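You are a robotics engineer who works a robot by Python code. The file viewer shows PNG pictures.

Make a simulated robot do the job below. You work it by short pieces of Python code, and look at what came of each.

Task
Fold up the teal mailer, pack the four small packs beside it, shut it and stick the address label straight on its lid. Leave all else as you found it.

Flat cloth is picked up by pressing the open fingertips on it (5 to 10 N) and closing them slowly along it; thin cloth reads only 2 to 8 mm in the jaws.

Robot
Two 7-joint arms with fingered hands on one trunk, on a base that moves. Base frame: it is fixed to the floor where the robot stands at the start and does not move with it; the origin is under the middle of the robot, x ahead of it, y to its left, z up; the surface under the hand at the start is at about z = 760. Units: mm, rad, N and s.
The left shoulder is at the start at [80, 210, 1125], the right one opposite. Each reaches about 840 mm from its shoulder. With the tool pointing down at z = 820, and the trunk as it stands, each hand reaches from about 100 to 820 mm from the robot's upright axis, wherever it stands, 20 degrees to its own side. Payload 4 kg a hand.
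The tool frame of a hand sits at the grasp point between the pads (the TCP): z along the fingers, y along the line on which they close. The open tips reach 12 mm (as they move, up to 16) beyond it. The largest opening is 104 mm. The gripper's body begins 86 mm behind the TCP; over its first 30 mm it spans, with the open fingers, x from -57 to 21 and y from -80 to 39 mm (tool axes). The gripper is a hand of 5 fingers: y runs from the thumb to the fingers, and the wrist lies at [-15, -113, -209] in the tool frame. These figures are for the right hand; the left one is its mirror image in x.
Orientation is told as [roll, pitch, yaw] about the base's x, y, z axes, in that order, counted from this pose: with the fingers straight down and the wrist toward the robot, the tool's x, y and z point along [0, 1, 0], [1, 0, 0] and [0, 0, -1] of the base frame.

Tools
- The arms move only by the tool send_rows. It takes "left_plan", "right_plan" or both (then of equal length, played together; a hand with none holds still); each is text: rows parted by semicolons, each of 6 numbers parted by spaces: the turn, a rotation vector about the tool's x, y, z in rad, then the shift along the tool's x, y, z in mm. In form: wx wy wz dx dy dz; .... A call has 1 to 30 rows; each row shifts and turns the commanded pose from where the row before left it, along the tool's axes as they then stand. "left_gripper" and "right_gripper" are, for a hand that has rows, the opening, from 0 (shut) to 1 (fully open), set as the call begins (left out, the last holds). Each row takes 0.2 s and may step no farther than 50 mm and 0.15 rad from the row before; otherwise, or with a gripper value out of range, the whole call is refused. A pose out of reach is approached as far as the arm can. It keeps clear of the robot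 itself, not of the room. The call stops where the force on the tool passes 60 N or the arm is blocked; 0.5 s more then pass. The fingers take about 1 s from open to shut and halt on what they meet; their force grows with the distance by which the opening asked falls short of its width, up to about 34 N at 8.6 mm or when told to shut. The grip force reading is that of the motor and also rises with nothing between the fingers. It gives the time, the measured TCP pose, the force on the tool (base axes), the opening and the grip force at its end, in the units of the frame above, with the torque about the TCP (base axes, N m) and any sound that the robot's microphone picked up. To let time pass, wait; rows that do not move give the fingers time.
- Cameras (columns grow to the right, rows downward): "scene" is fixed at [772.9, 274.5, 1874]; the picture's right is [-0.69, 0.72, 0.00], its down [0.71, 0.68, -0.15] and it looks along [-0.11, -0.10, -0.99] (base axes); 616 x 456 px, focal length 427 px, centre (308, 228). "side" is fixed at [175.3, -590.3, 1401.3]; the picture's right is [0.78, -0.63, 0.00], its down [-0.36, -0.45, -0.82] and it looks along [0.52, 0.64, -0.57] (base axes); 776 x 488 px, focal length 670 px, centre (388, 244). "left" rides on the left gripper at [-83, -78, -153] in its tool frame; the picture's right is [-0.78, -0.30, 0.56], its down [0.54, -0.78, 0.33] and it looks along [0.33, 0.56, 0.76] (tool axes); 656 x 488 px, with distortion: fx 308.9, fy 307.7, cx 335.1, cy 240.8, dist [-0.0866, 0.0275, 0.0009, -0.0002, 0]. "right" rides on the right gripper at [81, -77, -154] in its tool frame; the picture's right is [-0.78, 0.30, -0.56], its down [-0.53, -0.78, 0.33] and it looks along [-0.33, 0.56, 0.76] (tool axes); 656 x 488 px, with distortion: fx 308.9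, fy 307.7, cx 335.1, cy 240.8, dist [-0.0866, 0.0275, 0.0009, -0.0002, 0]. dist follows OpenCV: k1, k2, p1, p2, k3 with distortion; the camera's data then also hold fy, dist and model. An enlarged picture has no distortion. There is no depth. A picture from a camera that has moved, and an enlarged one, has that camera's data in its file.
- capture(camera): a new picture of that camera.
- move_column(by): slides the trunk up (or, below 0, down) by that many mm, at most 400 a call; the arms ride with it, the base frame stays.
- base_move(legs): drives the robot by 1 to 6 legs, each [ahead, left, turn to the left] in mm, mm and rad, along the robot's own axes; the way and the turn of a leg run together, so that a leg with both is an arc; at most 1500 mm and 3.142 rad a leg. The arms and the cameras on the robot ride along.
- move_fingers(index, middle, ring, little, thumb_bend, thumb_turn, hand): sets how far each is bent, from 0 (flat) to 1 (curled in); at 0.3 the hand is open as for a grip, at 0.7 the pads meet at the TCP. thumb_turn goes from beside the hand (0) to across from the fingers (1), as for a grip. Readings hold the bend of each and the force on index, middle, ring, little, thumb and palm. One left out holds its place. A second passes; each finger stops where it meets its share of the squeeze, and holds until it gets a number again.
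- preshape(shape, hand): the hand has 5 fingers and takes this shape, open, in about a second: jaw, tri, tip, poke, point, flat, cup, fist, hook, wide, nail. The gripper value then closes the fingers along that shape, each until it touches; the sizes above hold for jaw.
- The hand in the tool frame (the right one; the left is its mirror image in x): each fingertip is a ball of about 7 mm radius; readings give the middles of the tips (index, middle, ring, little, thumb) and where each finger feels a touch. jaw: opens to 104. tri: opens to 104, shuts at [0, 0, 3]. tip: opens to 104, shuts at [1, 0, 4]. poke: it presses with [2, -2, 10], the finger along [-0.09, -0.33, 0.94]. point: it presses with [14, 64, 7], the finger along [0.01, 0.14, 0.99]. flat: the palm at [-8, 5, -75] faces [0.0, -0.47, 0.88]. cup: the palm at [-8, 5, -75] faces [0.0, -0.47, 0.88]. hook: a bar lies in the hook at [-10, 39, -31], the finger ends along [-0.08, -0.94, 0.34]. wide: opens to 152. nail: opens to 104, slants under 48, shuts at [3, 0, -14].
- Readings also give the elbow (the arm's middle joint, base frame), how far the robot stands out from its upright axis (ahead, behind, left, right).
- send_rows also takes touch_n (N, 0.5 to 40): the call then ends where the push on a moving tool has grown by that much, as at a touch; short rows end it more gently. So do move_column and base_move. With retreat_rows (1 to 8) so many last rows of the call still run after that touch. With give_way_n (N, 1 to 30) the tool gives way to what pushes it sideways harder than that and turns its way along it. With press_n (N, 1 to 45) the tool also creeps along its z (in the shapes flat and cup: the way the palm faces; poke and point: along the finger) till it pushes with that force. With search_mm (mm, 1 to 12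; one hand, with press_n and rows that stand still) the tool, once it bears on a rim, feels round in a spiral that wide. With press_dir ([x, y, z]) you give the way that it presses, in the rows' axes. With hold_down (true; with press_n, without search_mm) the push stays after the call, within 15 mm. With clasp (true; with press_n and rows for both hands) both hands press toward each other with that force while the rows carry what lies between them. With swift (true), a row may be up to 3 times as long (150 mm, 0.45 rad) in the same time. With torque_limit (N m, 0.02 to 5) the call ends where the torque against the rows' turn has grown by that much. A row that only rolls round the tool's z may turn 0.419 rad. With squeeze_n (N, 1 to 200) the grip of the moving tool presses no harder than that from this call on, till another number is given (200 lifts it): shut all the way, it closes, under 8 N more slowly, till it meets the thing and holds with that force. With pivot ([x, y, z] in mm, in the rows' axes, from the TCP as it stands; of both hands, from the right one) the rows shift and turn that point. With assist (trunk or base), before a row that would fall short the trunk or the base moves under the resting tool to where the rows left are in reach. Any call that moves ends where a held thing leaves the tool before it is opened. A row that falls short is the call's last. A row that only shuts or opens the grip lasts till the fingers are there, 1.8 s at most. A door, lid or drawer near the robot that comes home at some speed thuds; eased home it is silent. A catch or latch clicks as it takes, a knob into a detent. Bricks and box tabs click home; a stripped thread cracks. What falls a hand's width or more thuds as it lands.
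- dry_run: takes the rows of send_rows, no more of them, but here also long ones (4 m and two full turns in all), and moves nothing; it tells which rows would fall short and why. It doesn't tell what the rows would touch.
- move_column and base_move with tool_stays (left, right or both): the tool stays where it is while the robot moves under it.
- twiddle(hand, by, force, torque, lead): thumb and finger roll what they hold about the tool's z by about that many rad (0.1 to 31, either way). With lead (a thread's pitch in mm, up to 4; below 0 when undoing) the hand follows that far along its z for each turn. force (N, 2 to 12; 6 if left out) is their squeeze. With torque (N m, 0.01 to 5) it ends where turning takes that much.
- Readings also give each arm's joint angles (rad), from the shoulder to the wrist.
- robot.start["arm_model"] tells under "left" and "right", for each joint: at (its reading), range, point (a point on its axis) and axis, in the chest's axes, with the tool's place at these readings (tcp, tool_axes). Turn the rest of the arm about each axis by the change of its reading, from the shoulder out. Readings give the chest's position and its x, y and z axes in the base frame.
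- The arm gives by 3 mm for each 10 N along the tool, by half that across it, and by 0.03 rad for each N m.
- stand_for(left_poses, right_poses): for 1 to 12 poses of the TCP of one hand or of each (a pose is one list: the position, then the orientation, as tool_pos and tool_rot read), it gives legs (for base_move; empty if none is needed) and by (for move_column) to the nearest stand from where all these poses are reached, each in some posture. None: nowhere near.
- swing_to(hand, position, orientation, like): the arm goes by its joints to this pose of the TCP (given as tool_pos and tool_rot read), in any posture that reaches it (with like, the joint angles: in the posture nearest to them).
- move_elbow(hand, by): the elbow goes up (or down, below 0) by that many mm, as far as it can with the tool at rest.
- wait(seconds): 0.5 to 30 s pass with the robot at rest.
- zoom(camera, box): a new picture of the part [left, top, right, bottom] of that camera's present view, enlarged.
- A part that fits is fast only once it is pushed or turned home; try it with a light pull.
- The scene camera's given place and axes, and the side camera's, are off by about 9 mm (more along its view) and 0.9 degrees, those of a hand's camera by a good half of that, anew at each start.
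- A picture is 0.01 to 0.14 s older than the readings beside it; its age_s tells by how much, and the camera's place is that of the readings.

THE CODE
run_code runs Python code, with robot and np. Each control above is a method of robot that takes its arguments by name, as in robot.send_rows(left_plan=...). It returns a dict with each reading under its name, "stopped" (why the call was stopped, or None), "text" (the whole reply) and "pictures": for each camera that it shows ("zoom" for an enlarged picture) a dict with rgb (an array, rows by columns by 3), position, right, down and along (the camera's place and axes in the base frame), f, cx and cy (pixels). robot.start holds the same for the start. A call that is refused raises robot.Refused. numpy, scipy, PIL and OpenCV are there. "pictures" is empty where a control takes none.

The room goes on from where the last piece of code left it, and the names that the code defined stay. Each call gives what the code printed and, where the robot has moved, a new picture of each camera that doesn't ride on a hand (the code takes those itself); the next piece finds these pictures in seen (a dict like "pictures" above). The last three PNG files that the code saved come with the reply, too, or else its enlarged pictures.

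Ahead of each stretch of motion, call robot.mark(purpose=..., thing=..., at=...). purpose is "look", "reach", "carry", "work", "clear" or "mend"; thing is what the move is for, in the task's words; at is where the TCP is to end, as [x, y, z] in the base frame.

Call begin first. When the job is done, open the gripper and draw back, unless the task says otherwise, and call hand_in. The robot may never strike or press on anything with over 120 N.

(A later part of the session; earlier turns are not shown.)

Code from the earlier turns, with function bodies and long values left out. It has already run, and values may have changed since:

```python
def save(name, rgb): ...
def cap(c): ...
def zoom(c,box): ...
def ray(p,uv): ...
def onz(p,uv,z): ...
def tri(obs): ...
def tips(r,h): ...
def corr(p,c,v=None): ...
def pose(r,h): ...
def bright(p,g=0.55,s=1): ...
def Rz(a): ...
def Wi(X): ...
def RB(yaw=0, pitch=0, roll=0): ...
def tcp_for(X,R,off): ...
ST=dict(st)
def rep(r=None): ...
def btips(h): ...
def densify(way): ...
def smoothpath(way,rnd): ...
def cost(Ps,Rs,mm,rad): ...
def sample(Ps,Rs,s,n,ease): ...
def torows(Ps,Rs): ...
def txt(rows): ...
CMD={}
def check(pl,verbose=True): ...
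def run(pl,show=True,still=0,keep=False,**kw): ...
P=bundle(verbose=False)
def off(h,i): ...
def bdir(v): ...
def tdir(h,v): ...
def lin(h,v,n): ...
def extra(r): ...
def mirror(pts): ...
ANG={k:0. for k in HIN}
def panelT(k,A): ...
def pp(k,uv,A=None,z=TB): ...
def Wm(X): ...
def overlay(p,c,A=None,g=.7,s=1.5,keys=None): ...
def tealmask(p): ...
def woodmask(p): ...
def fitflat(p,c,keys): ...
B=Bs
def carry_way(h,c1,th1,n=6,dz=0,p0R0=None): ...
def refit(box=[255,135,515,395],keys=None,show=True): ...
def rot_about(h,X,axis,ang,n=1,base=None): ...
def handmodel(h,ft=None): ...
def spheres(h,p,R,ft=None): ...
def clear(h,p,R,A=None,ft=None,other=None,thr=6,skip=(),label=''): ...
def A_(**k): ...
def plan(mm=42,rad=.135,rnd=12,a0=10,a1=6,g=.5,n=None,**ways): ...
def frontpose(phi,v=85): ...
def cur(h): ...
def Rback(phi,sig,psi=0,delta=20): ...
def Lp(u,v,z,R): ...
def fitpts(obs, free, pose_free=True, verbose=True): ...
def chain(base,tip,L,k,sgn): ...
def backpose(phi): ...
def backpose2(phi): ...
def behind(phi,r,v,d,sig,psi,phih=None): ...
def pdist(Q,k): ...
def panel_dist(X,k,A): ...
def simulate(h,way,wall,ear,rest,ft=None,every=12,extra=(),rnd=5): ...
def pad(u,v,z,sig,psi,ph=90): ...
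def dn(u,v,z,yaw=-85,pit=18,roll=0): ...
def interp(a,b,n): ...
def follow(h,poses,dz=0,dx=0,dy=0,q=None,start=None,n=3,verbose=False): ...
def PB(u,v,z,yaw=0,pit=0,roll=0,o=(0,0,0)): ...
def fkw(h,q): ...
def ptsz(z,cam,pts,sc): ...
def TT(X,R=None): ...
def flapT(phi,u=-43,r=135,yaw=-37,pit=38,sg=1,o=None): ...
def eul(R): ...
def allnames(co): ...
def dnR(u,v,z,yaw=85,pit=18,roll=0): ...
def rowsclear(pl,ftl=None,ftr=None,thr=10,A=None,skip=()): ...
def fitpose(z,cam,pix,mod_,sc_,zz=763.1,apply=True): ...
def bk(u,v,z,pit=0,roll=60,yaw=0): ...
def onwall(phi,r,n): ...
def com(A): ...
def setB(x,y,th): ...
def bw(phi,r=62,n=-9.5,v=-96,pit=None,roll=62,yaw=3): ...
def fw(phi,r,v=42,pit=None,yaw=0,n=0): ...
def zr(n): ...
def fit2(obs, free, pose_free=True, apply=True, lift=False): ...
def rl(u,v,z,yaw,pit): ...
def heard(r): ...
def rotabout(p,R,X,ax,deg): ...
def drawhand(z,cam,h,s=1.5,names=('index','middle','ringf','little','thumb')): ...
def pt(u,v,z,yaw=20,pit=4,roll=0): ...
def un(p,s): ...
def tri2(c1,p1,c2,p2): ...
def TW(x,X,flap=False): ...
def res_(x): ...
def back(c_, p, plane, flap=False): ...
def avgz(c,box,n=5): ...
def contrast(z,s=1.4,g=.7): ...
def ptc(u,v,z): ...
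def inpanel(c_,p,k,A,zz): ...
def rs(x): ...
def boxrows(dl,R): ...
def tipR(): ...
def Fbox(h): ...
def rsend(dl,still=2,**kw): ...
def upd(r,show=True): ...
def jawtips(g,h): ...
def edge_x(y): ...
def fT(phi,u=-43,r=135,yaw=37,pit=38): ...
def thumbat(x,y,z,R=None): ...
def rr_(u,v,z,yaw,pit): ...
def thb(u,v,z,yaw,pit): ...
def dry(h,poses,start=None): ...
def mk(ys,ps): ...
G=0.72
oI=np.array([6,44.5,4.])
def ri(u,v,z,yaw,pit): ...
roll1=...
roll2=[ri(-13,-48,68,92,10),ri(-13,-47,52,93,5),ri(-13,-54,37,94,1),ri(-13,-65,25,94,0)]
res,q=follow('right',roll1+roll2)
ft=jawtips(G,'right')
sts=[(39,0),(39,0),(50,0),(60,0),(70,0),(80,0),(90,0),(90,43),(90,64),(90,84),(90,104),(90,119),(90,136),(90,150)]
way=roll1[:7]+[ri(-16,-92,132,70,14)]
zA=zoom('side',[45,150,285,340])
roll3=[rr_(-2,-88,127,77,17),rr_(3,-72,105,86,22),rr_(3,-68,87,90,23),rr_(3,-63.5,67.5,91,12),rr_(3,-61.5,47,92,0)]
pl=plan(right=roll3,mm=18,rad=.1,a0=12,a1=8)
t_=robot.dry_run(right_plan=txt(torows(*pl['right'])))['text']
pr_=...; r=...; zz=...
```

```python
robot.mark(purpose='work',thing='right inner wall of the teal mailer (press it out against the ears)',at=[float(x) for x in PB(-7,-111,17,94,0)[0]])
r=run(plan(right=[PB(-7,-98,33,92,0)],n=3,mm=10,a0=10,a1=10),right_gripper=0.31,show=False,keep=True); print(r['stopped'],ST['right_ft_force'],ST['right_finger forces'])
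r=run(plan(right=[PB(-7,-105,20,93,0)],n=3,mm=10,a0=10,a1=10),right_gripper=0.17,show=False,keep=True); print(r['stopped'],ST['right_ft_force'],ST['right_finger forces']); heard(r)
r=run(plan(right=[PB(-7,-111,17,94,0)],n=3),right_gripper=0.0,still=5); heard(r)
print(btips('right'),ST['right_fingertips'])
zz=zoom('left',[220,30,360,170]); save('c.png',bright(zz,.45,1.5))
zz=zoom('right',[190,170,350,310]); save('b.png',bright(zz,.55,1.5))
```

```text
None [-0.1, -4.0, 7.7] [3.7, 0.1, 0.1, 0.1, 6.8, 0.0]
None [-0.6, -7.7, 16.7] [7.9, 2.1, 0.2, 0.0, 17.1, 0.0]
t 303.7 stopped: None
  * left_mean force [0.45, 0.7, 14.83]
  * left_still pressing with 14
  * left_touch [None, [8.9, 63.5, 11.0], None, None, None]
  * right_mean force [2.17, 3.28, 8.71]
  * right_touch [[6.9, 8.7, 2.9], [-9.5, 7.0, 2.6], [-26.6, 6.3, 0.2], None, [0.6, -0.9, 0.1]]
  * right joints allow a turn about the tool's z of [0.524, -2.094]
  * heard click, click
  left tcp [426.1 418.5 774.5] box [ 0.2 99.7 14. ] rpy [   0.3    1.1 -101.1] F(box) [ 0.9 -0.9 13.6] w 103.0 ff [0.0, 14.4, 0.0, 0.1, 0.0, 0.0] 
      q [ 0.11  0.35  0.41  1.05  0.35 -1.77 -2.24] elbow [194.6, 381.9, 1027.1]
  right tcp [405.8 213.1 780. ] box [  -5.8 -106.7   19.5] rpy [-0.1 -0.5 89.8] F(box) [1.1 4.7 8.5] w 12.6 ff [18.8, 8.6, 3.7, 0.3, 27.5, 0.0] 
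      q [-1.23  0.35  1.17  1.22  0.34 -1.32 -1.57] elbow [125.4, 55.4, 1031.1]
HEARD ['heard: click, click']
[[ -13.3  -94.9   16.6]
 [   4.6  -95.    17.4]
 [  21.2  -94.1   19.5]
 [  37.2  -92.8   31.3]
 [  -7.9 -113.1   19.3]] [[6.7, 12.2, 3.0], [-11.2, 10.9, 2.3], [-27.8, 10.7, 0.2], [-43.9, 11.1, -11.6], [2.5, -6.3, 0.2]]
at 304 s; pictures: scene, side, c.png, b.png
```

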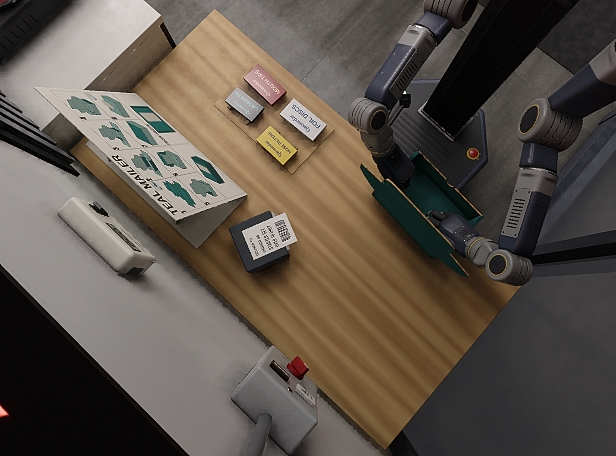

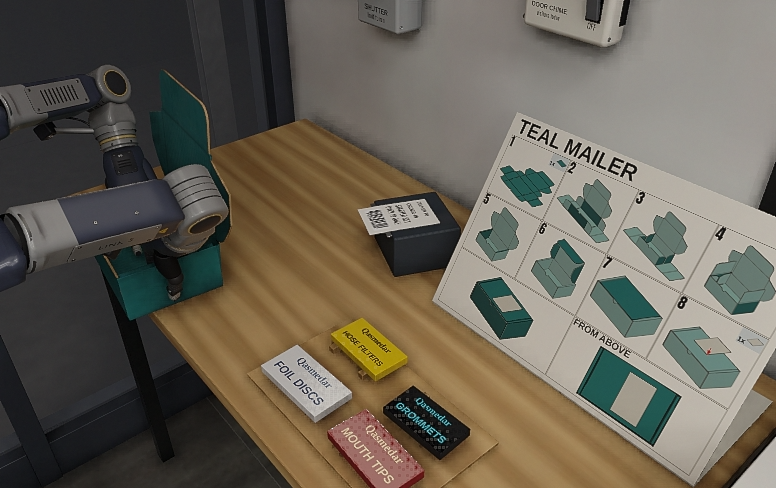

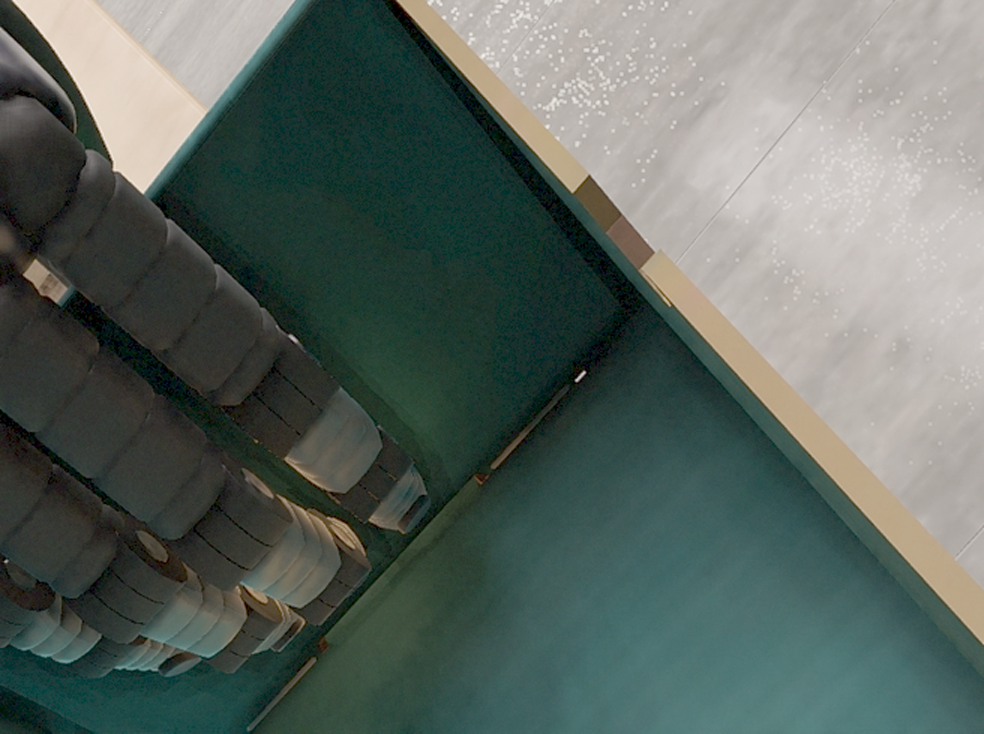

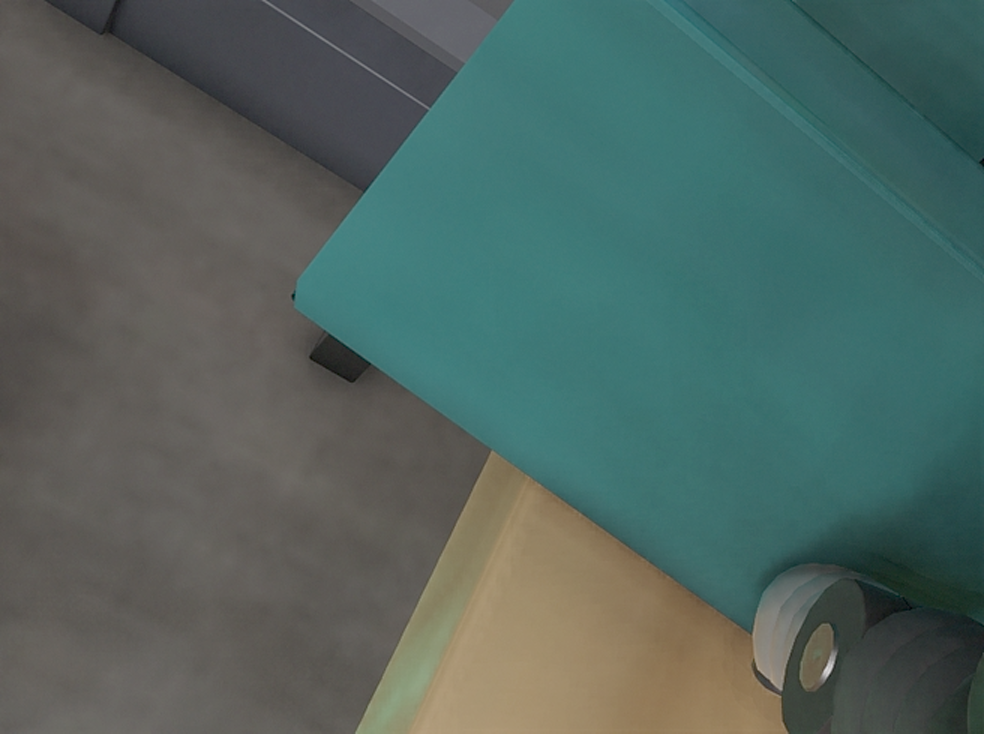

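```python
ANG.update(oR=90,sR=78,iR=102,efR=90,ebR=90)
pr_=cap('right'); save('a.png',overlay(pr_,'right',s=1.6))
z_=avgz('right',[320,70,400,140],3); save('b.png',contrast(z_,1.4,.6))
zS=zoom('scene',[330,130,510,290]); save('c.png',bright(zS,.6,1.6))
```

```text
at 304 s; pictures: a.png, b.png, c.png
```

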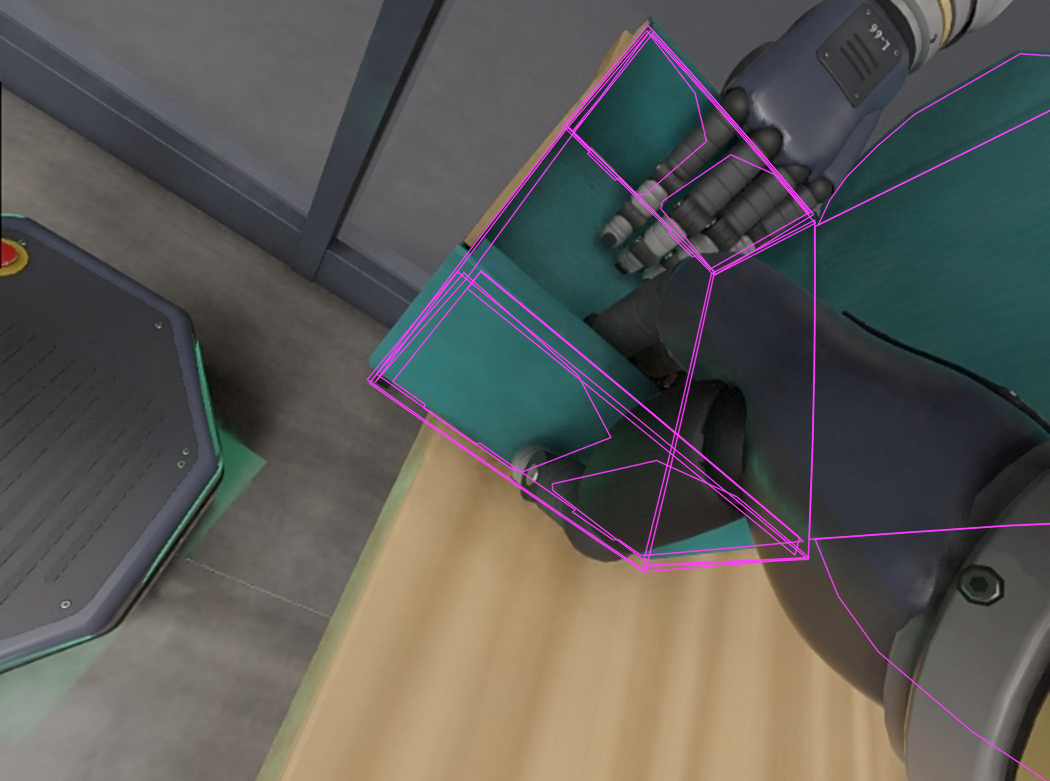

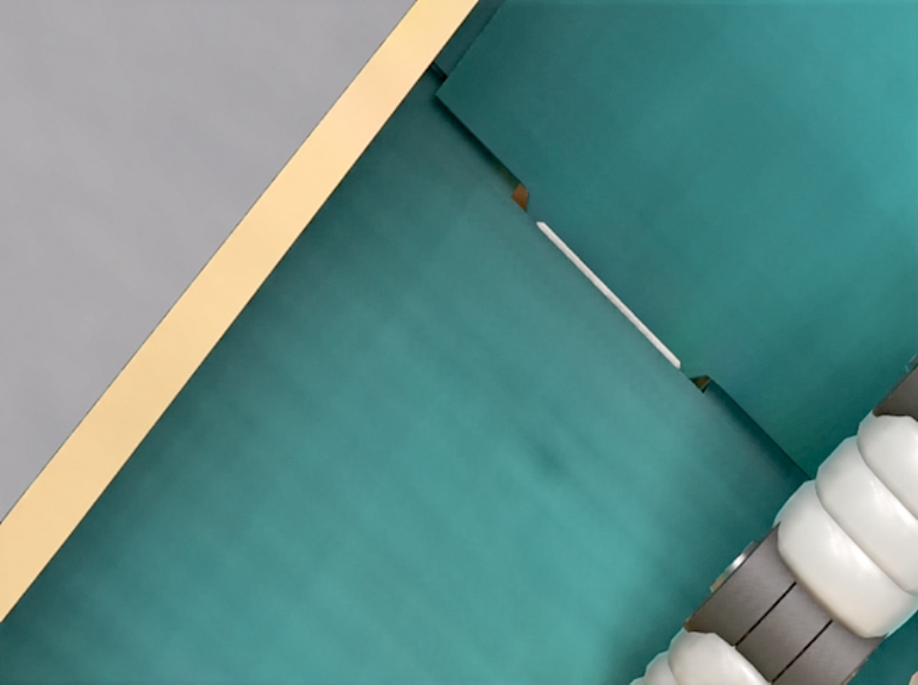

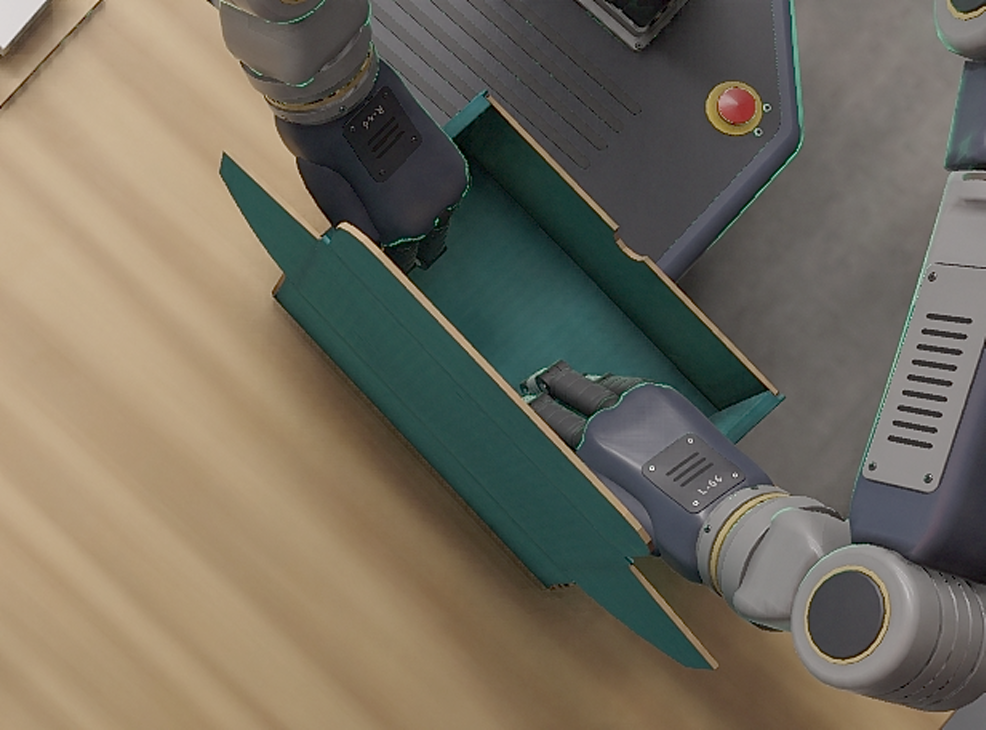

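```python
cr=corr(pr_,'right'); cs=corr(zS,'scene')
obs=[(cr,(369,362),1.6,'oR',(-73,-112.5),0),(cr,(459,244),1.6,'oR',(-73,-188),0),(cr,(650,19),1.6,'oL',(-73,188),0),
(cs,(487,92),1.6,'oR',(-73,-188),1.3),(cs,(785,398),1.6,'oL',(-73,188),1.3),(cs,(617,229),1.6,'front',(-146.3,-11),1.3),(cs,(645,258),1.6,'front',(-146.3,11),1.3),
(cs,(222,153),1.6,'dR',(256,-168),1.3),(cs,(716,666),1.6,'dL',(256,168),1.3),(cs,(320,238),1.6,'lid',(286,-102.5),1.3),(cs,(630,560),1.6,'lid',(286,102.5),1.3)]
Bprev=(B.c[0],B.c[1],np.degrees(B.th)); cmdR=PB(-7,-111,17,94,0)
fit2(obs,['lid','front'])
print(btips('right')); print({k:np.round(v,1).tolist() for k,v in P.items()})
```

```text
pose [417.7 325.1  -4.5] {'lid': np.float64(-0.9), 'front': np.float64(90.1)} res [2.1 2.8 0.2 1.3 1.5 0.4 1.  1.4 0.9 0.7 2.7]
[[ -10.6 -100.9   16.6]
 [   7.4 -100.8   17.4]
 [  23.9  -99.8   19.5]
 [  39.9  -98.3   31.3]
 [  -5.  -119.    19.3]]
{'bLB': [575.9, 464.2, 763.4], 'bLF': [502.9, 444.7, 763.4], 'bLFe': [397.3, 489.4, 763.0], 'bLIn': [435.1, 593.1, 763.3], 'bRB': [630.9, 257.7, 763.7], 'bRD': [858.3, 255.1, 763.3], 'bRF': [557.6, 238.3, 763.3], 'bRFe': [487.8, 146.7, 763.5], 'bRIf': [699.6, 109.2, 762.9], 'bRIn': [572.2, 75.0, 763.4], 'card': [708.3, -28.9, 764.3], 'kFL': [560.8, -156.0, 787.3], 'kFR': [569.1, -248.6, 786.2], 'kNL': [511.2, -159.1, 786.1], 'kNR': [518.1, -253.0, 786.2], 'lBL': [813.9, 114.4, 837.1], 'lBR': [784.7, 44.5, 836.9], 'lFL': [708.4, 158.0, 836.1], 'lFR': [679.4, 87.8, 835.8], 'rFL': [491.8, -149.6, 786.9], 'rFR': [489.5, -258.2, 786.0], 'rNL': [437.1, -148.8, 787.9], 'tFL': [586.4, 17.2, 764.2], 'tFR': [595.1, -271.8, 764.0], 'tNL': [417.8, 12.6, 763.5], 'tab': [360.5, 640.2, 759.3], 'wFL': [487.5, -1.7, 785.5], 'wFR': [494.8, -116.1, 786.1], 'wNL': [430.9, -5.7, 784.7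], 'wNR': [438.9, -118.8, 784.5], 'yFL': [588.1, -12.3, 786.2], 'yFR': [588.3, -111.5, 786.2], 'yNL': [534.8, -13.4, 787.2], 'yNR': [536.5, -110.3, 783.8]}
at 304 s; pictures: none, as the robot has not moved
```

```python
CMD.clear(); CMD['right']=cmdR
pR,RR=cmdR; pL,RL=pose(ST,'left')
D=np.array([50,-68,0.]); dR=Rz(np.radians(1.5))
wR=[(pR+[0,2,2.5],RR),(pR+D+[0,4,2.5],dR@RR)]
pLc,RLc=cur('left'); print('left cur est',Wi(pLc).round(1),eul(RLc))
c2=B.c+D; th_old=np.degrees(B.th); Bs=(B.c[0],B.c[1],th_old)
setB(c2[0]-3,c2[1],th_old+2.5); endL=PB(0,117,26,-93,-3); setB(*Bs)
midL=PB(0,108,28,-95,-3)
k0=3
plR=plan(right=wR[1:],mm=16,a0=6,a1=6); n=len(plR['right'][0])-1
a=plan(left=[midL],n=k0); 
CMD['left']=midL; b=plan(left=[endL],mm=16,a0=6,a1=6,n=n); CMD.pop('left')
print(n,len(a['left'][0])-1,len(b['left'][0])-1)
k0=len(a['left'][0])-1
pl={'left':(list(a['left'][0])+list(b['left'][0])[1:],list(a['left'][1])+list(b['left'][1])[1:]),
    'right':([pR+np.array([0,0,2.5])*i/k0 for i in range(k0)]+[p+np.array([0,0,2.5])*(1-i/n) for i,p in enumerate(plR['right'][0])],[RR]*k0+list(plR['right'][1]))}
check(pl)
for i in range(len(pl['left'][0])):
    d=pl['right'][0][i]-pR; setB(Bs[0]+d[0],Bs[1]+d[1],Bs[2]); clear('left',pl['left'][0][i],pl['left'][1][i],other=(pl['right'][0][i],pl['right'][1][i]),thr=6,label=str(Wi(pl['left'][0][i]).round()))
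setB(*Bs)
```

```text
left cur est [ 0.9 94.  10. ] [-97.  -3.   0.]
7 3 7
left 10 rows; max err 0.0 0.0 elbow ymax 389.0 wrist ymax 531.0 elbow zmin 1026.0 q end [ 0.08  0.4   0.26  1.01  0.45 -1.64 -1.98]
right 10 rows; max err 0.0 0.0 elbow ymax 62.0 wrist ymax 95.0 elbow zmin 1028.0 q end [-0.82  0.45  1.04  1.08  0.25 -1.45 -1.79]
every row is in reach
left fingertips at the last pose, as now bent (base frame): [[456.0, 320.0, 779.0], [473.0, 314.0, 777.0], [490.0, 315.0, 782.0], [504.0, 315.0, 801.0], [472.0, 434.0, 787.0]]
right fingertips at the last pose, as now bent (base frame): [[447.0, 157.0, 777.0], [465.0, 157.0, 778.0], [482.0, 157.0, 780.0], [497.0, 157.0, 792.0], [453.0, 139.0, 780.0]]
[ 1. 94. 10.] hands 91 (middle-middle) {'index/base': 0, 'index_tip/base': -6, 'middle/base': 0, 'middle_tip/base': -7, 'ringf/base': 3, 'ringf_tip/base': -3, 'thenar/oL': 1, 'thumb/oL': 2, 'thenar/sL': 1, 'thumb/sL': 2, 'thenar/iL': 6, 'index/table': 3, 'index_tip/table': -3, 'middle/table': 2, 'middle_tip/table': -4, 'ringf_tip/table': -1, 'thumb_tip/table': 2}
[  1. 100.  17.] hands 95 (middle-middle) {'index_tip/base': 1, 'middle_tip/base': 0, 'ringf_tip/base': 4, 'index_tip/table': 4, 'middle_tip/table': 3}
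[  0. 105.  24.] hands 100 (middle-middle) {}
[  0. 108.  28.] hands 102 (middle-middle) {}
[ -1. 109.  28.] hands 103 (middle-middle) {}
[ -2. 109.  27.] hands 104 (middle-middle) {}
[ -3. 110.  27.] hands 105 (middle-middle) {}
[ -5. 111.  27.] hands 105 (middle-middle) {}
[ -6. 111.  26.] hands 106 (middle-middle) {}
[ -7. 112.  26.] hands 107 (middle-middle) {}
[ -8. 113.  26.] hands 108 (middle-middle) {}
at 304 s; pictures: scene, side
```

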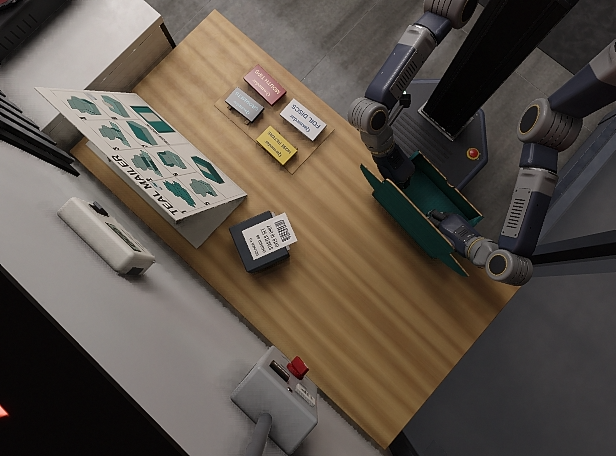

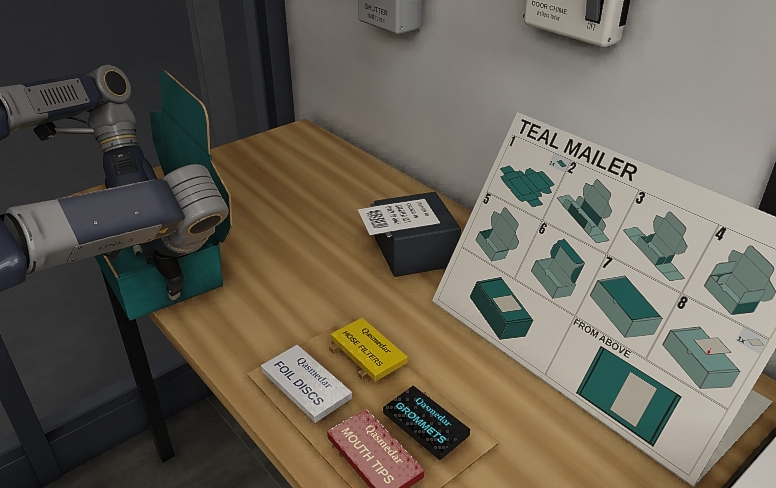

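```python
robot.mark(purpose='carry',thing='teal mailer (slide it back fully onto the table, near the packs)',at=[float(x) for x in pl['right'][0][-1]])
r=run(pl); heard(r)
zS=zoom('scene',[310,130,490,290]); save('c.png',bright(zS,.6,1.6))
pr_=cap('right'); save('a.png',bright(pr_,.7,1.6))
zA=zoom('side',[90,130,350,340]); save('b.png',bright(zA,.6,1.5))
```

```text
t 306.2 stopped: None
  * right_touch [[5.1, 8.8, 3.6], [-9.3, 7.6, 2.0], [-27.3, 4.9, 0.0], None, [1.0, -1.4, 0.4]]
  * left joints allow a turn about the tool's z of [1.396, -4.712]
  * right joints allow a turn about the tool's z of [1.745, -1.745]
  left tcp [466.9 376.  785.3] box [45.  54.7 24.8] rpy [ -0.2   3.3 -94.8] F(box) [0.  0.7 1. ] w 103.0 ff [0.0, 0.0, 0.0, 0.0, 0.1, 0.0] 
      q [-0.    0.4   0.39  1.04  0.38 -1.66 -2.01] elbow [207.3, 372.2, 1030.1]
  right tcp [453.8 147.6 781.5] box [  50.1 -174.1   21. ] rpy [ 0.3 -0.3 91.6] F(box) [-2.2  1.3  4.9] w 12.3 ff [17.9, 7.8, 2.1, 0.1, 26.1, 0.0] 
      q [-0.86  0.46  1.09  1.1   0.24 -1.46 -1.8 ] elbow [179.4, 68.1, 1041.4]
at 306 s; pictures: scene, side, c.png, a.png, b.png
```

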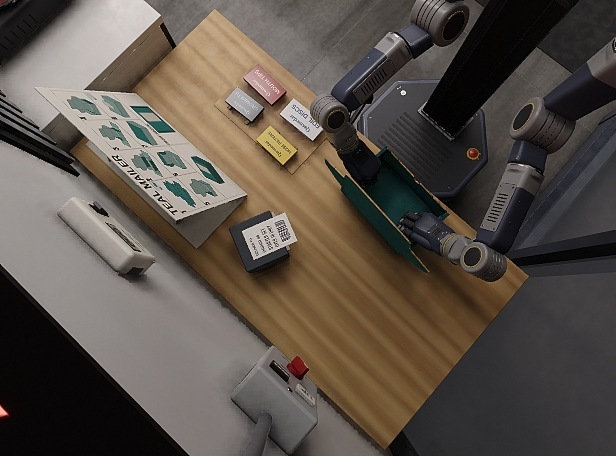

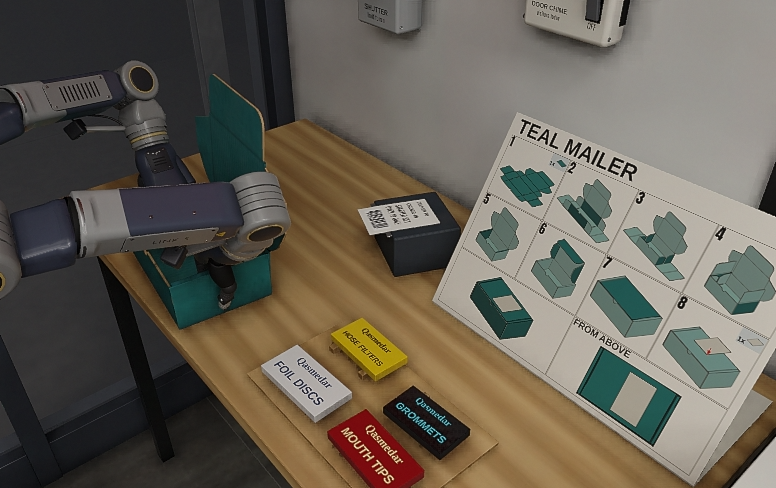

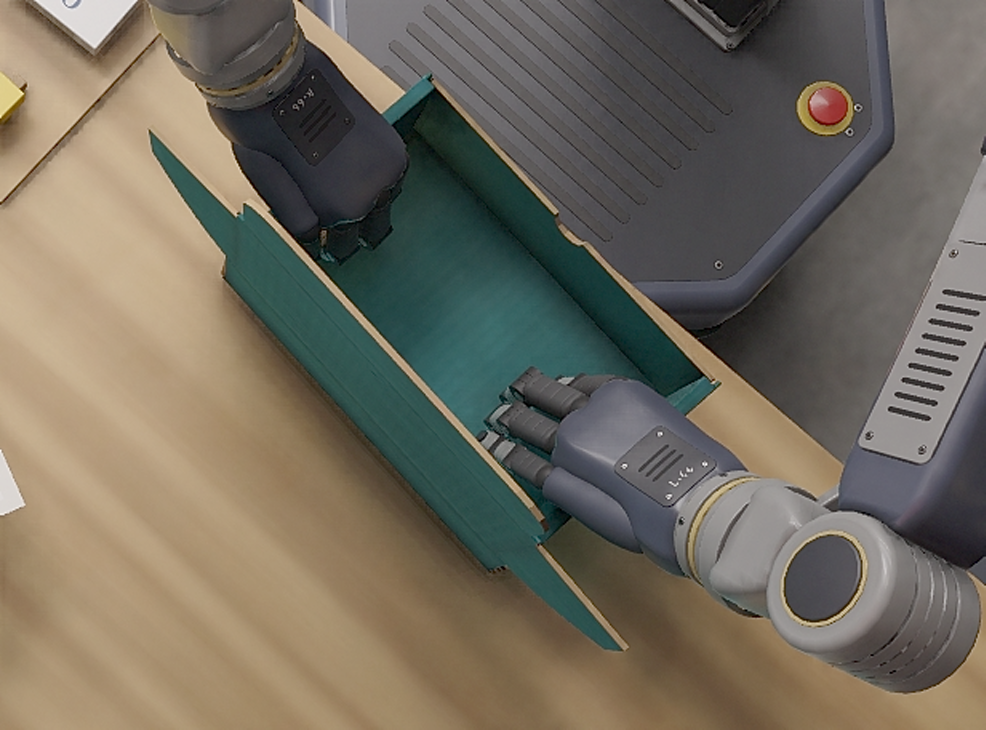

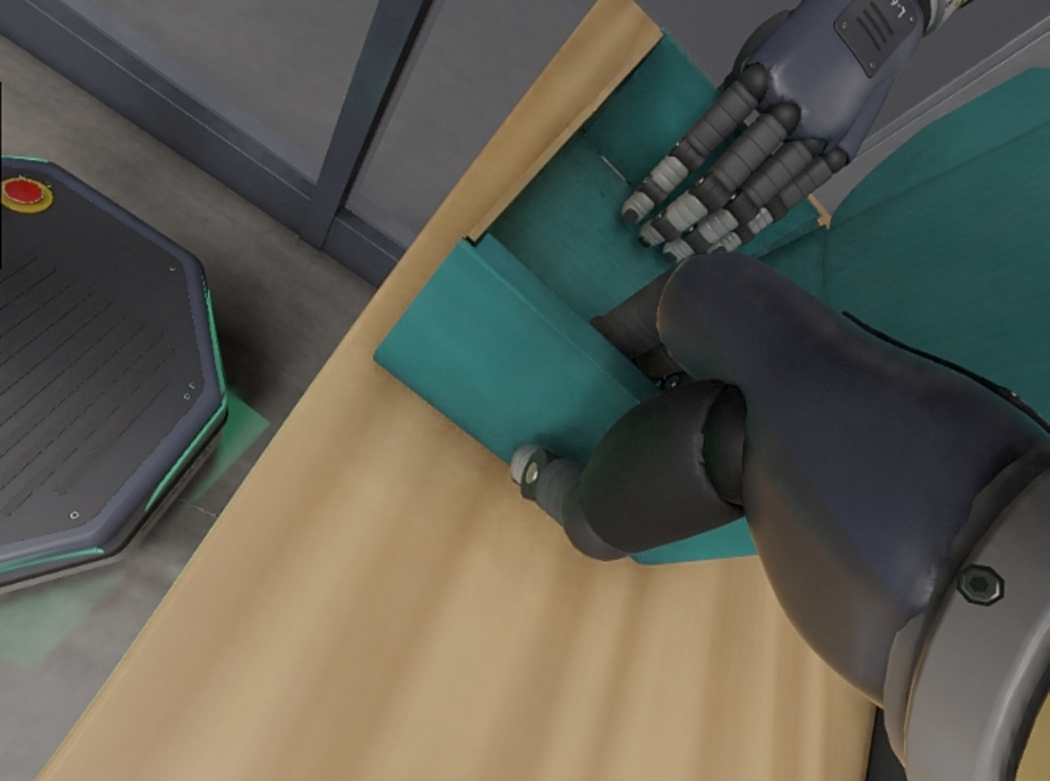

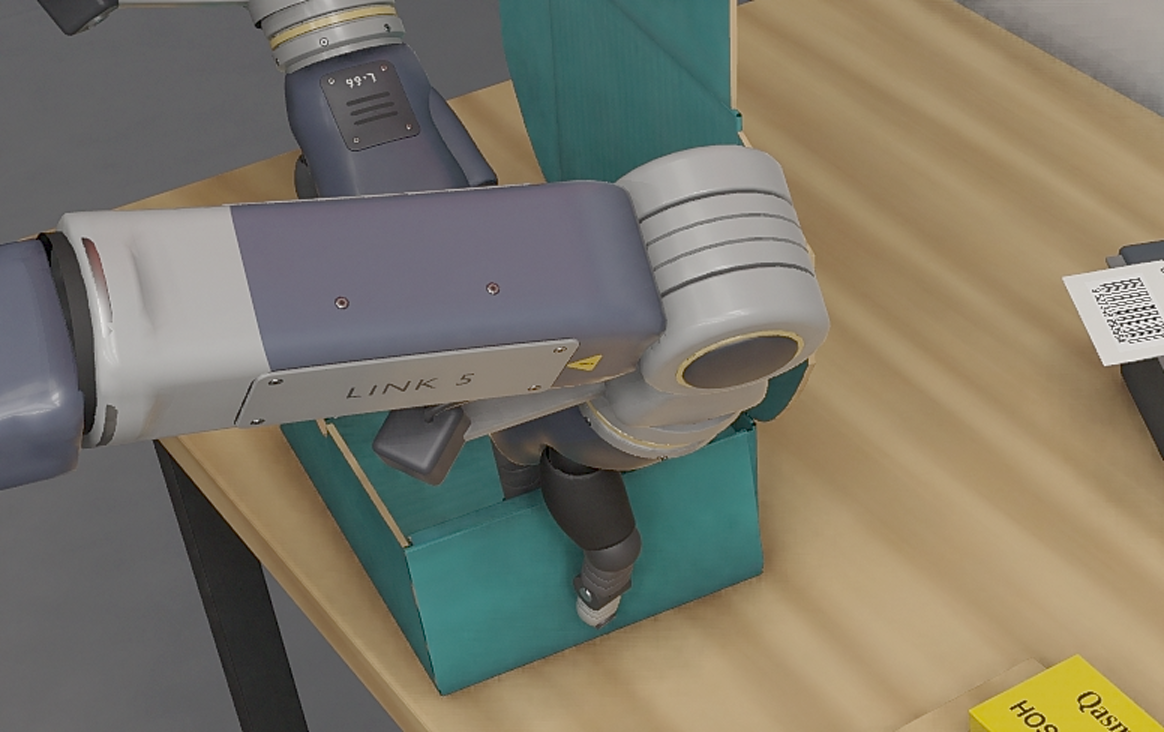

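```python
cr=corr(pr_,'right'); cs=corr(zS,'scene'); cA=corr(zA,'side')
obs=[(cr,(374,357),1.6,'oR',(-73,-112.5),0),(cr,(462,238),1.6,'oR',(-73,-188),0),(cr,(664,30),1.6,'oL',(-73,188),0),(cr,(640,564),1.6,'oR',(73,-112.5),0),
(cs,(430,76),1.6,'oR',(-73,-188),1.3),(cs,(719,384),1.6,'oL',(-73,188),1.3),(cs,(557,214),1.6,'front',(-146.3,-11),1.3),(cs,(584,244),1.6,'front',(-146.3,11),1.3),
(cs,(149,131),1.6,'dR',(256,-168),1.3),(cs,(626,649),1.6,'dL',(256,168),1.3),(cs,(236,216),1.6,'lid',(286,-102.5),1.3),(cs,(540,543),1.6,'lid',(286,102.5),1.3),
(cA,(442,695),1.5,'oR',(-73,-112.5),0),(cA,(763,571),1.5,'oR',(73,-112.5),0),(cA,(406,548),1.5,'oR',(-73,-188),0)]
setB(465,258,-2); fit2(obs,['lid','front']); print(btips('left'),btips('right'))
zP=zoom('side',[245,305,485,488]); save('a.png',bright(zP,.8,1.5))
zQ=zoom('scene',[205,55,345,180]); save('b.png',bright(zQ,.8,1.6))
```

```text
pose [467.8 260.7  -5.2] {'lid': np.float64(-0.9), 'front': np.float64(90.2)} res [2.6 4.  2.8 2.3 2.  0.4 1.1 1.4 0.3 1.7 1.5 2.  1.6 0.2 0.9]
[[-17.2  58.2  18.2]
 [ -0.2  56.   17.8]
 [ 17.3  56.4  20.9]
 [ 31.4  57.4  40.7]
 [-11.5 173.6  25.7]] [[  -9.8 -101.4   18. ]
 [   6.1 -101.8   18.8]
 [  23.5 -100.6   21.3]
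 [  38.6  -97.8   32.5]
 [  -5.  -119.1   20.5]]
at 306 s; pictures: a.png, b.png
```

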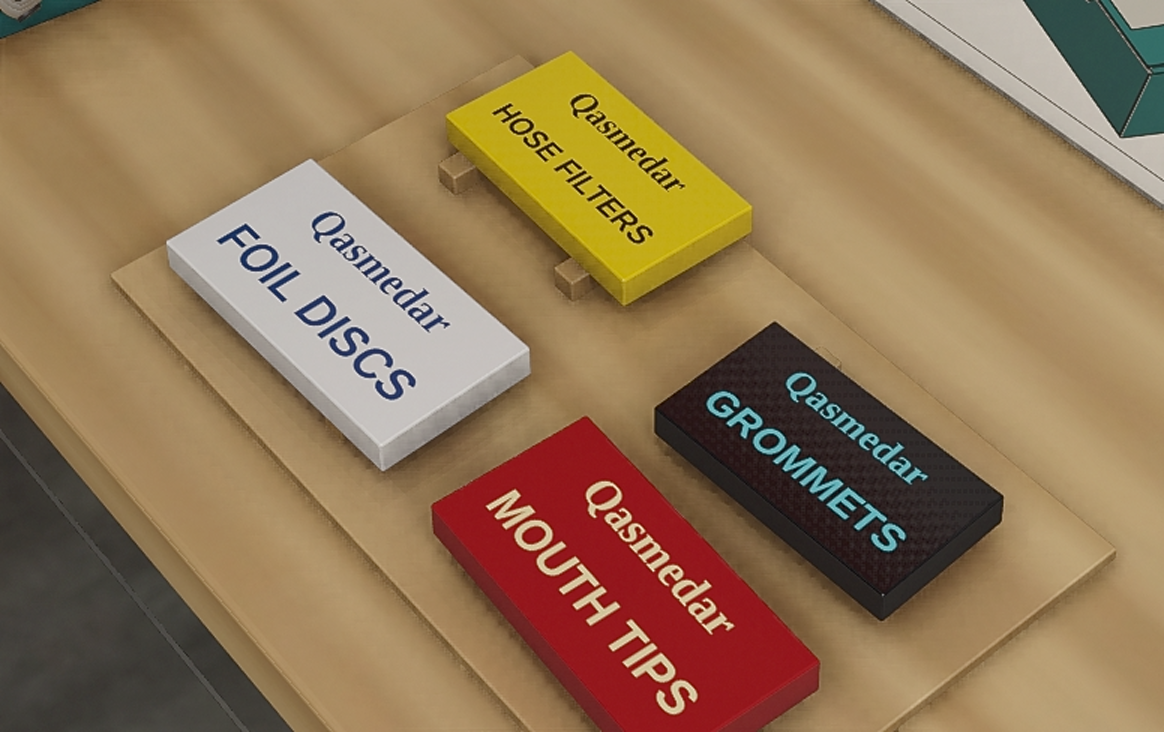

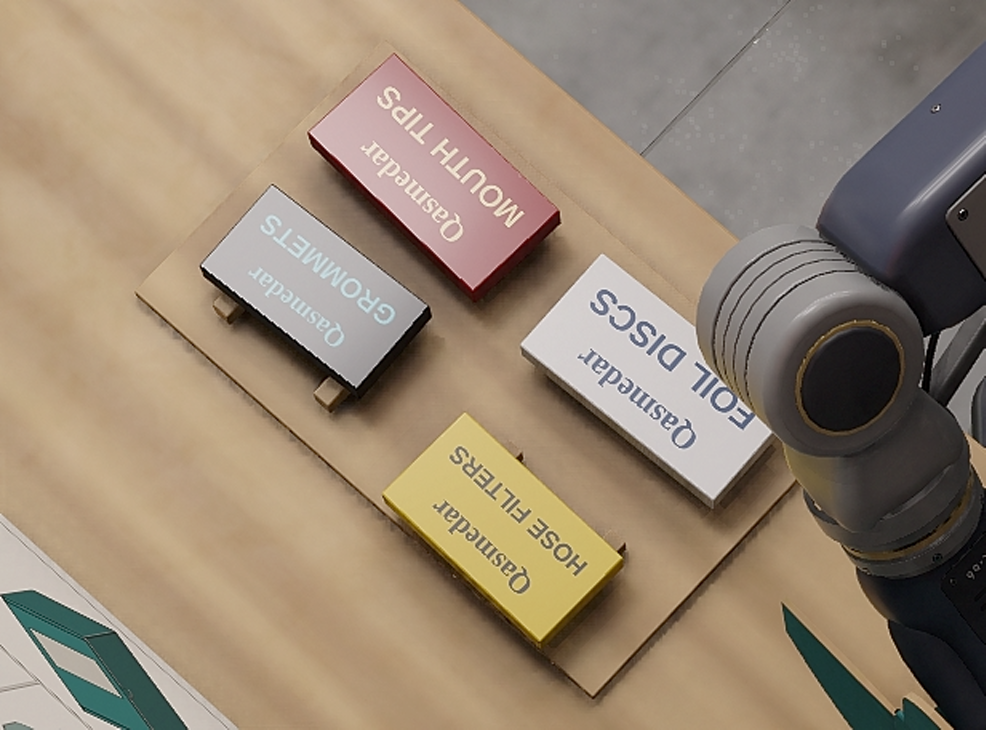

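```python
cP=corr(zP,'side'); cQ=corr(zQ,'scene')
K={'w':dict(FL=((312,159),(712,500)),FR=((528,348),(521,346)),NR=((383,443),(602,254)),NL=((167,242),None),bot=((383,471),'NR')),
   'y':dict(FL=((571,51),(539,642)),FR=((751,206),(383,496)),NR=((624,280),(464,412)),NL=((447,116),(624,558)),bot=((624,306),'NR')),
   'r':dict(FL=((587,417),(473,292)),FR=((819,662),(308,133)),NR=(None,(396,54)),NL=((432,507),(559,211)),bot=((434,531),'NL')),
   'k':dict(FL=((775,321),(356,388)),FR=((1003,496),(201,264)),NR=((884,594),(274,185)),NL=((654,407),(429,308)),bot=((882,621),'NR'))}
PK={}
for k,d in K.items():
    C={}
    for n in ('FL','FR','NR','NL'):
        a,b=d[n]
        if a and b: C[n],e=tri([(cP,np.array(un(a,1.5))),(cQ,np.array(un(b,1.6)))])
    z=np.mean([c[2] for c in C.values()])
    for n in ('FL','FR','NR','NL'):
        a,b=d[n]
        if n not in C: C[n]=onz(cP,un(a,1.5),z) if a else onz(cQ,un(b,1.6),z)
    a,n=d['bot']; top=onz(cP,un(d[n][0],1.5),z); ry=ray(cP,un(a,1.5)); t=np.linalg.norm((top-cP['position'])[:2])/np.linalg.norm(ry[:2]); th_=z-(cP['position']+ry*t)[2]
    c=np.mean(list(C.values()),0); lv=(C['FL']+C['NL']-C['FR']-C['NR'])/2; wv=(C['FL']+C['FR']-C['NL']-C['NR'])/2
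    ang=np.degrees(np.arctan2(-lv[0],lv[1])); PK[k]=dict(c=c,z=z,t=th_,L=np.linalg.norm(lv[:2]),Wd=np.linalg.norm(wv[:2]),ang=ang,C=C)
    print(k,c.round(1),'t %.1f L %.1f W %.1f ang %.1f'%(th_,PK[k]['L'],PK[k]['Wd'],ang),{n:v.round().tolist() for n,v in C.items()})
```

```text
w [463.1 -61.1 786.2] t 12.3 L 113.5 W 57.1 ang 3.9 {'FL': [488.0, -3.0, 786.0], 'FR': [495.0, -116.0, 786.0], 'NR': [439.0, -120.0, 787.0], 'NL': [431.0, -6.0, 786.0]}
y [562.  -62.1 786.2] t 11.7 L 98.9 W 53.5 ang 0.2 {'FL': [589.0, -13.0, 786.0], 'FR': [589.0, -111.0, 786.0], 'NR': [535.0, -112.0, 787.0], 'NL': [535.0, -13.0, 786.0]}
r [ 463.2 -203.4  786.6] t 10.6 L 108.7 W 55.4 ang -1.4 {'FL': [492.0, -150.0, 787.0], 'FR': [490.0, -259.0, 787.0], 'NL': [437.0, -148.0, 786.0], 'NR': [434.0, -257.0, 787.0]}
k [ 539.9 -203.9  786.7] t 11.8 L 93.9 W 50.3 ang 4.5 {'FL': [561.0, -155.0, 787.0], 'FR': [569.0, -249.0, 787.0], 'NR': [519.0, -252.0, 786.0], 'NL': [511.0, -159.0, 786.0]}
at 306 s; pictures: none, as the robot has not moved
```

```python
def RW(yaw,pit=0,roll=0): return RB(yaw-np.degrees(B.th),pit,roll)
def grasp(k,dx=0,dz=0):
    p=PK[k]; a=np.radians(p['ang']); c=p['c'].copy(); c[:2]+=2*np.array([-np.sin(a),np.cos(a)])+dx*np.array([np.cos(a),np.sin(a)]); c[2]=p['z']-2.6+dz
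    return (c,RW(p['ang']))
def up(P_,dz,dy=0,dx=0): return (P_[0]+np.array([dx,dy,dz]),P_[1])
CMD.clear()
pR,RR=pose(ST,'right'); g=grasp('w')
way=[(pR+[0,0,70],RR),(pR+[-3,-25,92],RW(80)),(np.array([455,20,858.]),RW(32)),up(g,35),g]
pl=plan(right=way,rnd=18); check(pl); rowsclear(pl,ftr=jawtips(.66,'right'),thr=8)
```

```text
right 17 rows; max err 0.0 0.0 elbow ymax 70.0 wrist ymax 34.0 elbow zmin 1015.0 q end [-0.96 -0.21  0.92  1.53  0.21 -0.76 -0.07]
every row is in reach
right fingertips at the last pose, as now bent (base frame): [[476.0, -56.0, 782.0], [476.0, -72.0, 783.0], [475.0, -89.0, 785.0], [477.0, -104.0, 797.0], [458.0, -60.0, 785.0]]
0 r [  -3. -114.   20.] hands 94 (middle-middle) {'index_tip/base': 6, 'middle_tip/base': 6}
1 r [  -3. -114.   34.] hands 95 (middle-middle) {}
2 r [  -4. -114.   65.] hands 99 (ringf-middle) {}
3 r [  -4. -124.   99.] hands 118 (middle-middle) {}
4 r [  -4. -140.  111.] hands 139 (middle-middle) {}
5 r [  -2. -156.  111.] hands 155 (index-middle) {}
6 r [  -0. -172.  108.] hands 170 (index-middle) {}
7 r [   2. -187.  106.] hands 187 (index-middle) {}
8 r [   4. -203.  103.] hands 204 (index-middle) {}
9 r [   6. -219.  101.] hands 223 (index-middle) {}
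10 r [   8. -235.   98.] hands 242 (index-middle) {}
11 r [  11. -253.   91.] hands 264 (index-ringf) {}
12 r [  15. -274.   81.] hands 289 (index-ringf) {}
13 r [  19. -295.   70.] hands 314 (index-ringf) {}
14 r [  22. -311.   60.] hands 313 (cam-middle) {}
15 r [  24. -318.   43.] hands 308 (cam-middle) {}
16 r [  24. -319.   31.] hands 303 (cam-middle) {}
17 r [  24. -319.   23.] hands 301 (cam-middle) {}
at 306 s; pictures: scene, side
```

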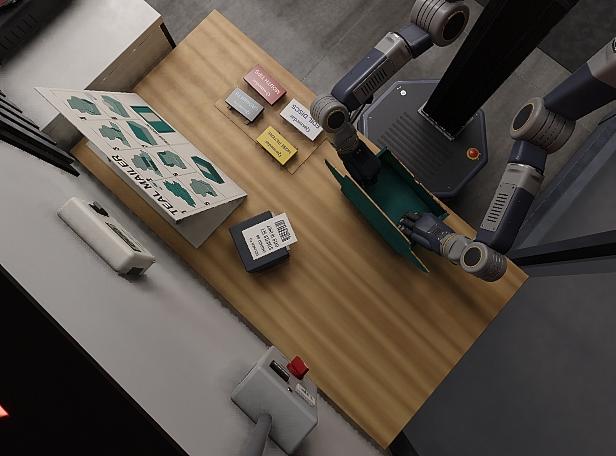

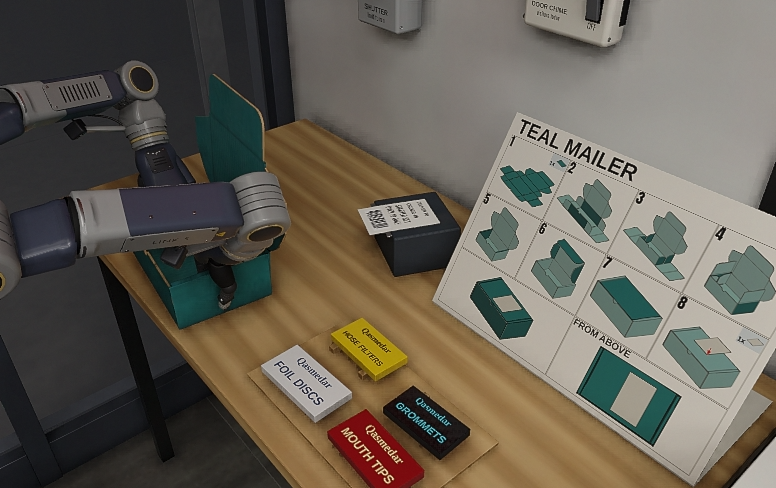

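```python
CMD['right']=(cmdR[0]+D+[0,4,2.5],dR@cmdR[1]); print(CMD['right'][0],pR)
pl=plan(right=way,rnd=18)
Ps,Rs_=pl['right']; pl={'right':([Ps[0]]+list(Ps),[Rs_[0]]+list(Rs_))}
robot.mark(purpose='reach',thing='white pack',at=[float(x) for x in g[0]])
r=run(pl,right_gripper=0.68,squeeze_n=12); heard(r)
pr_=cap('right'); save('a.png',bright(pr_,.8,1.6))
zz=avgz('left',[230,70,370,200],3); save('b.png',contrast(zz,1.4,.6))
zA=zoom('side',[90,130,350,340]); save('c.png',bright(zA,.6,1.5))
print(tips(ST,'right').round(1))
```

```text
[454.33 144.84 779.95] [453.8 147.6 781.5]
t 312.9 stopped: None
  * right joints allow a turn about the tool's z of [1.047, -1.047]
  left tcp [467.4 375.6 785.6] box [-10.7 114.4  25.1] rpy [ -0.2   3.3 -94.8] F(box) [-0.3 -0.2  0.3] w 103.0 ff [0.1, 0.1, 0.0, 0.0, 0.1, 0.1] 
      q [-0.    0.4   0.39  1.04  0.38 -1.66 -2.01] elbow [207.3, 372.2, 1030.1]
  right tcp [463.5 -58.3 785.5] box [  24.4 -318.1   25. ] rpy [-0.2  0.2  3.6] F(box) [-0.4  0.5  0.2] w 70.7 ff [0.0, 0.0, 0.0, 0.0, 0.1, 0.0] 
      q [-1.46  0.4   2.09  1.54  0.14 -0.87 -0.87] elbow [106.6, 89.5, 1043.1]
[[504.8 -50.9 781.2]
 [505.7 -67.2 781.6]
 [507.5 -82.5 785.7]
 [511.2 -98.8 798.8]
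 [420.3 -61.4 782.7]]
at 313 s; pictures: scene, side, a.png, b.png, c.png
```

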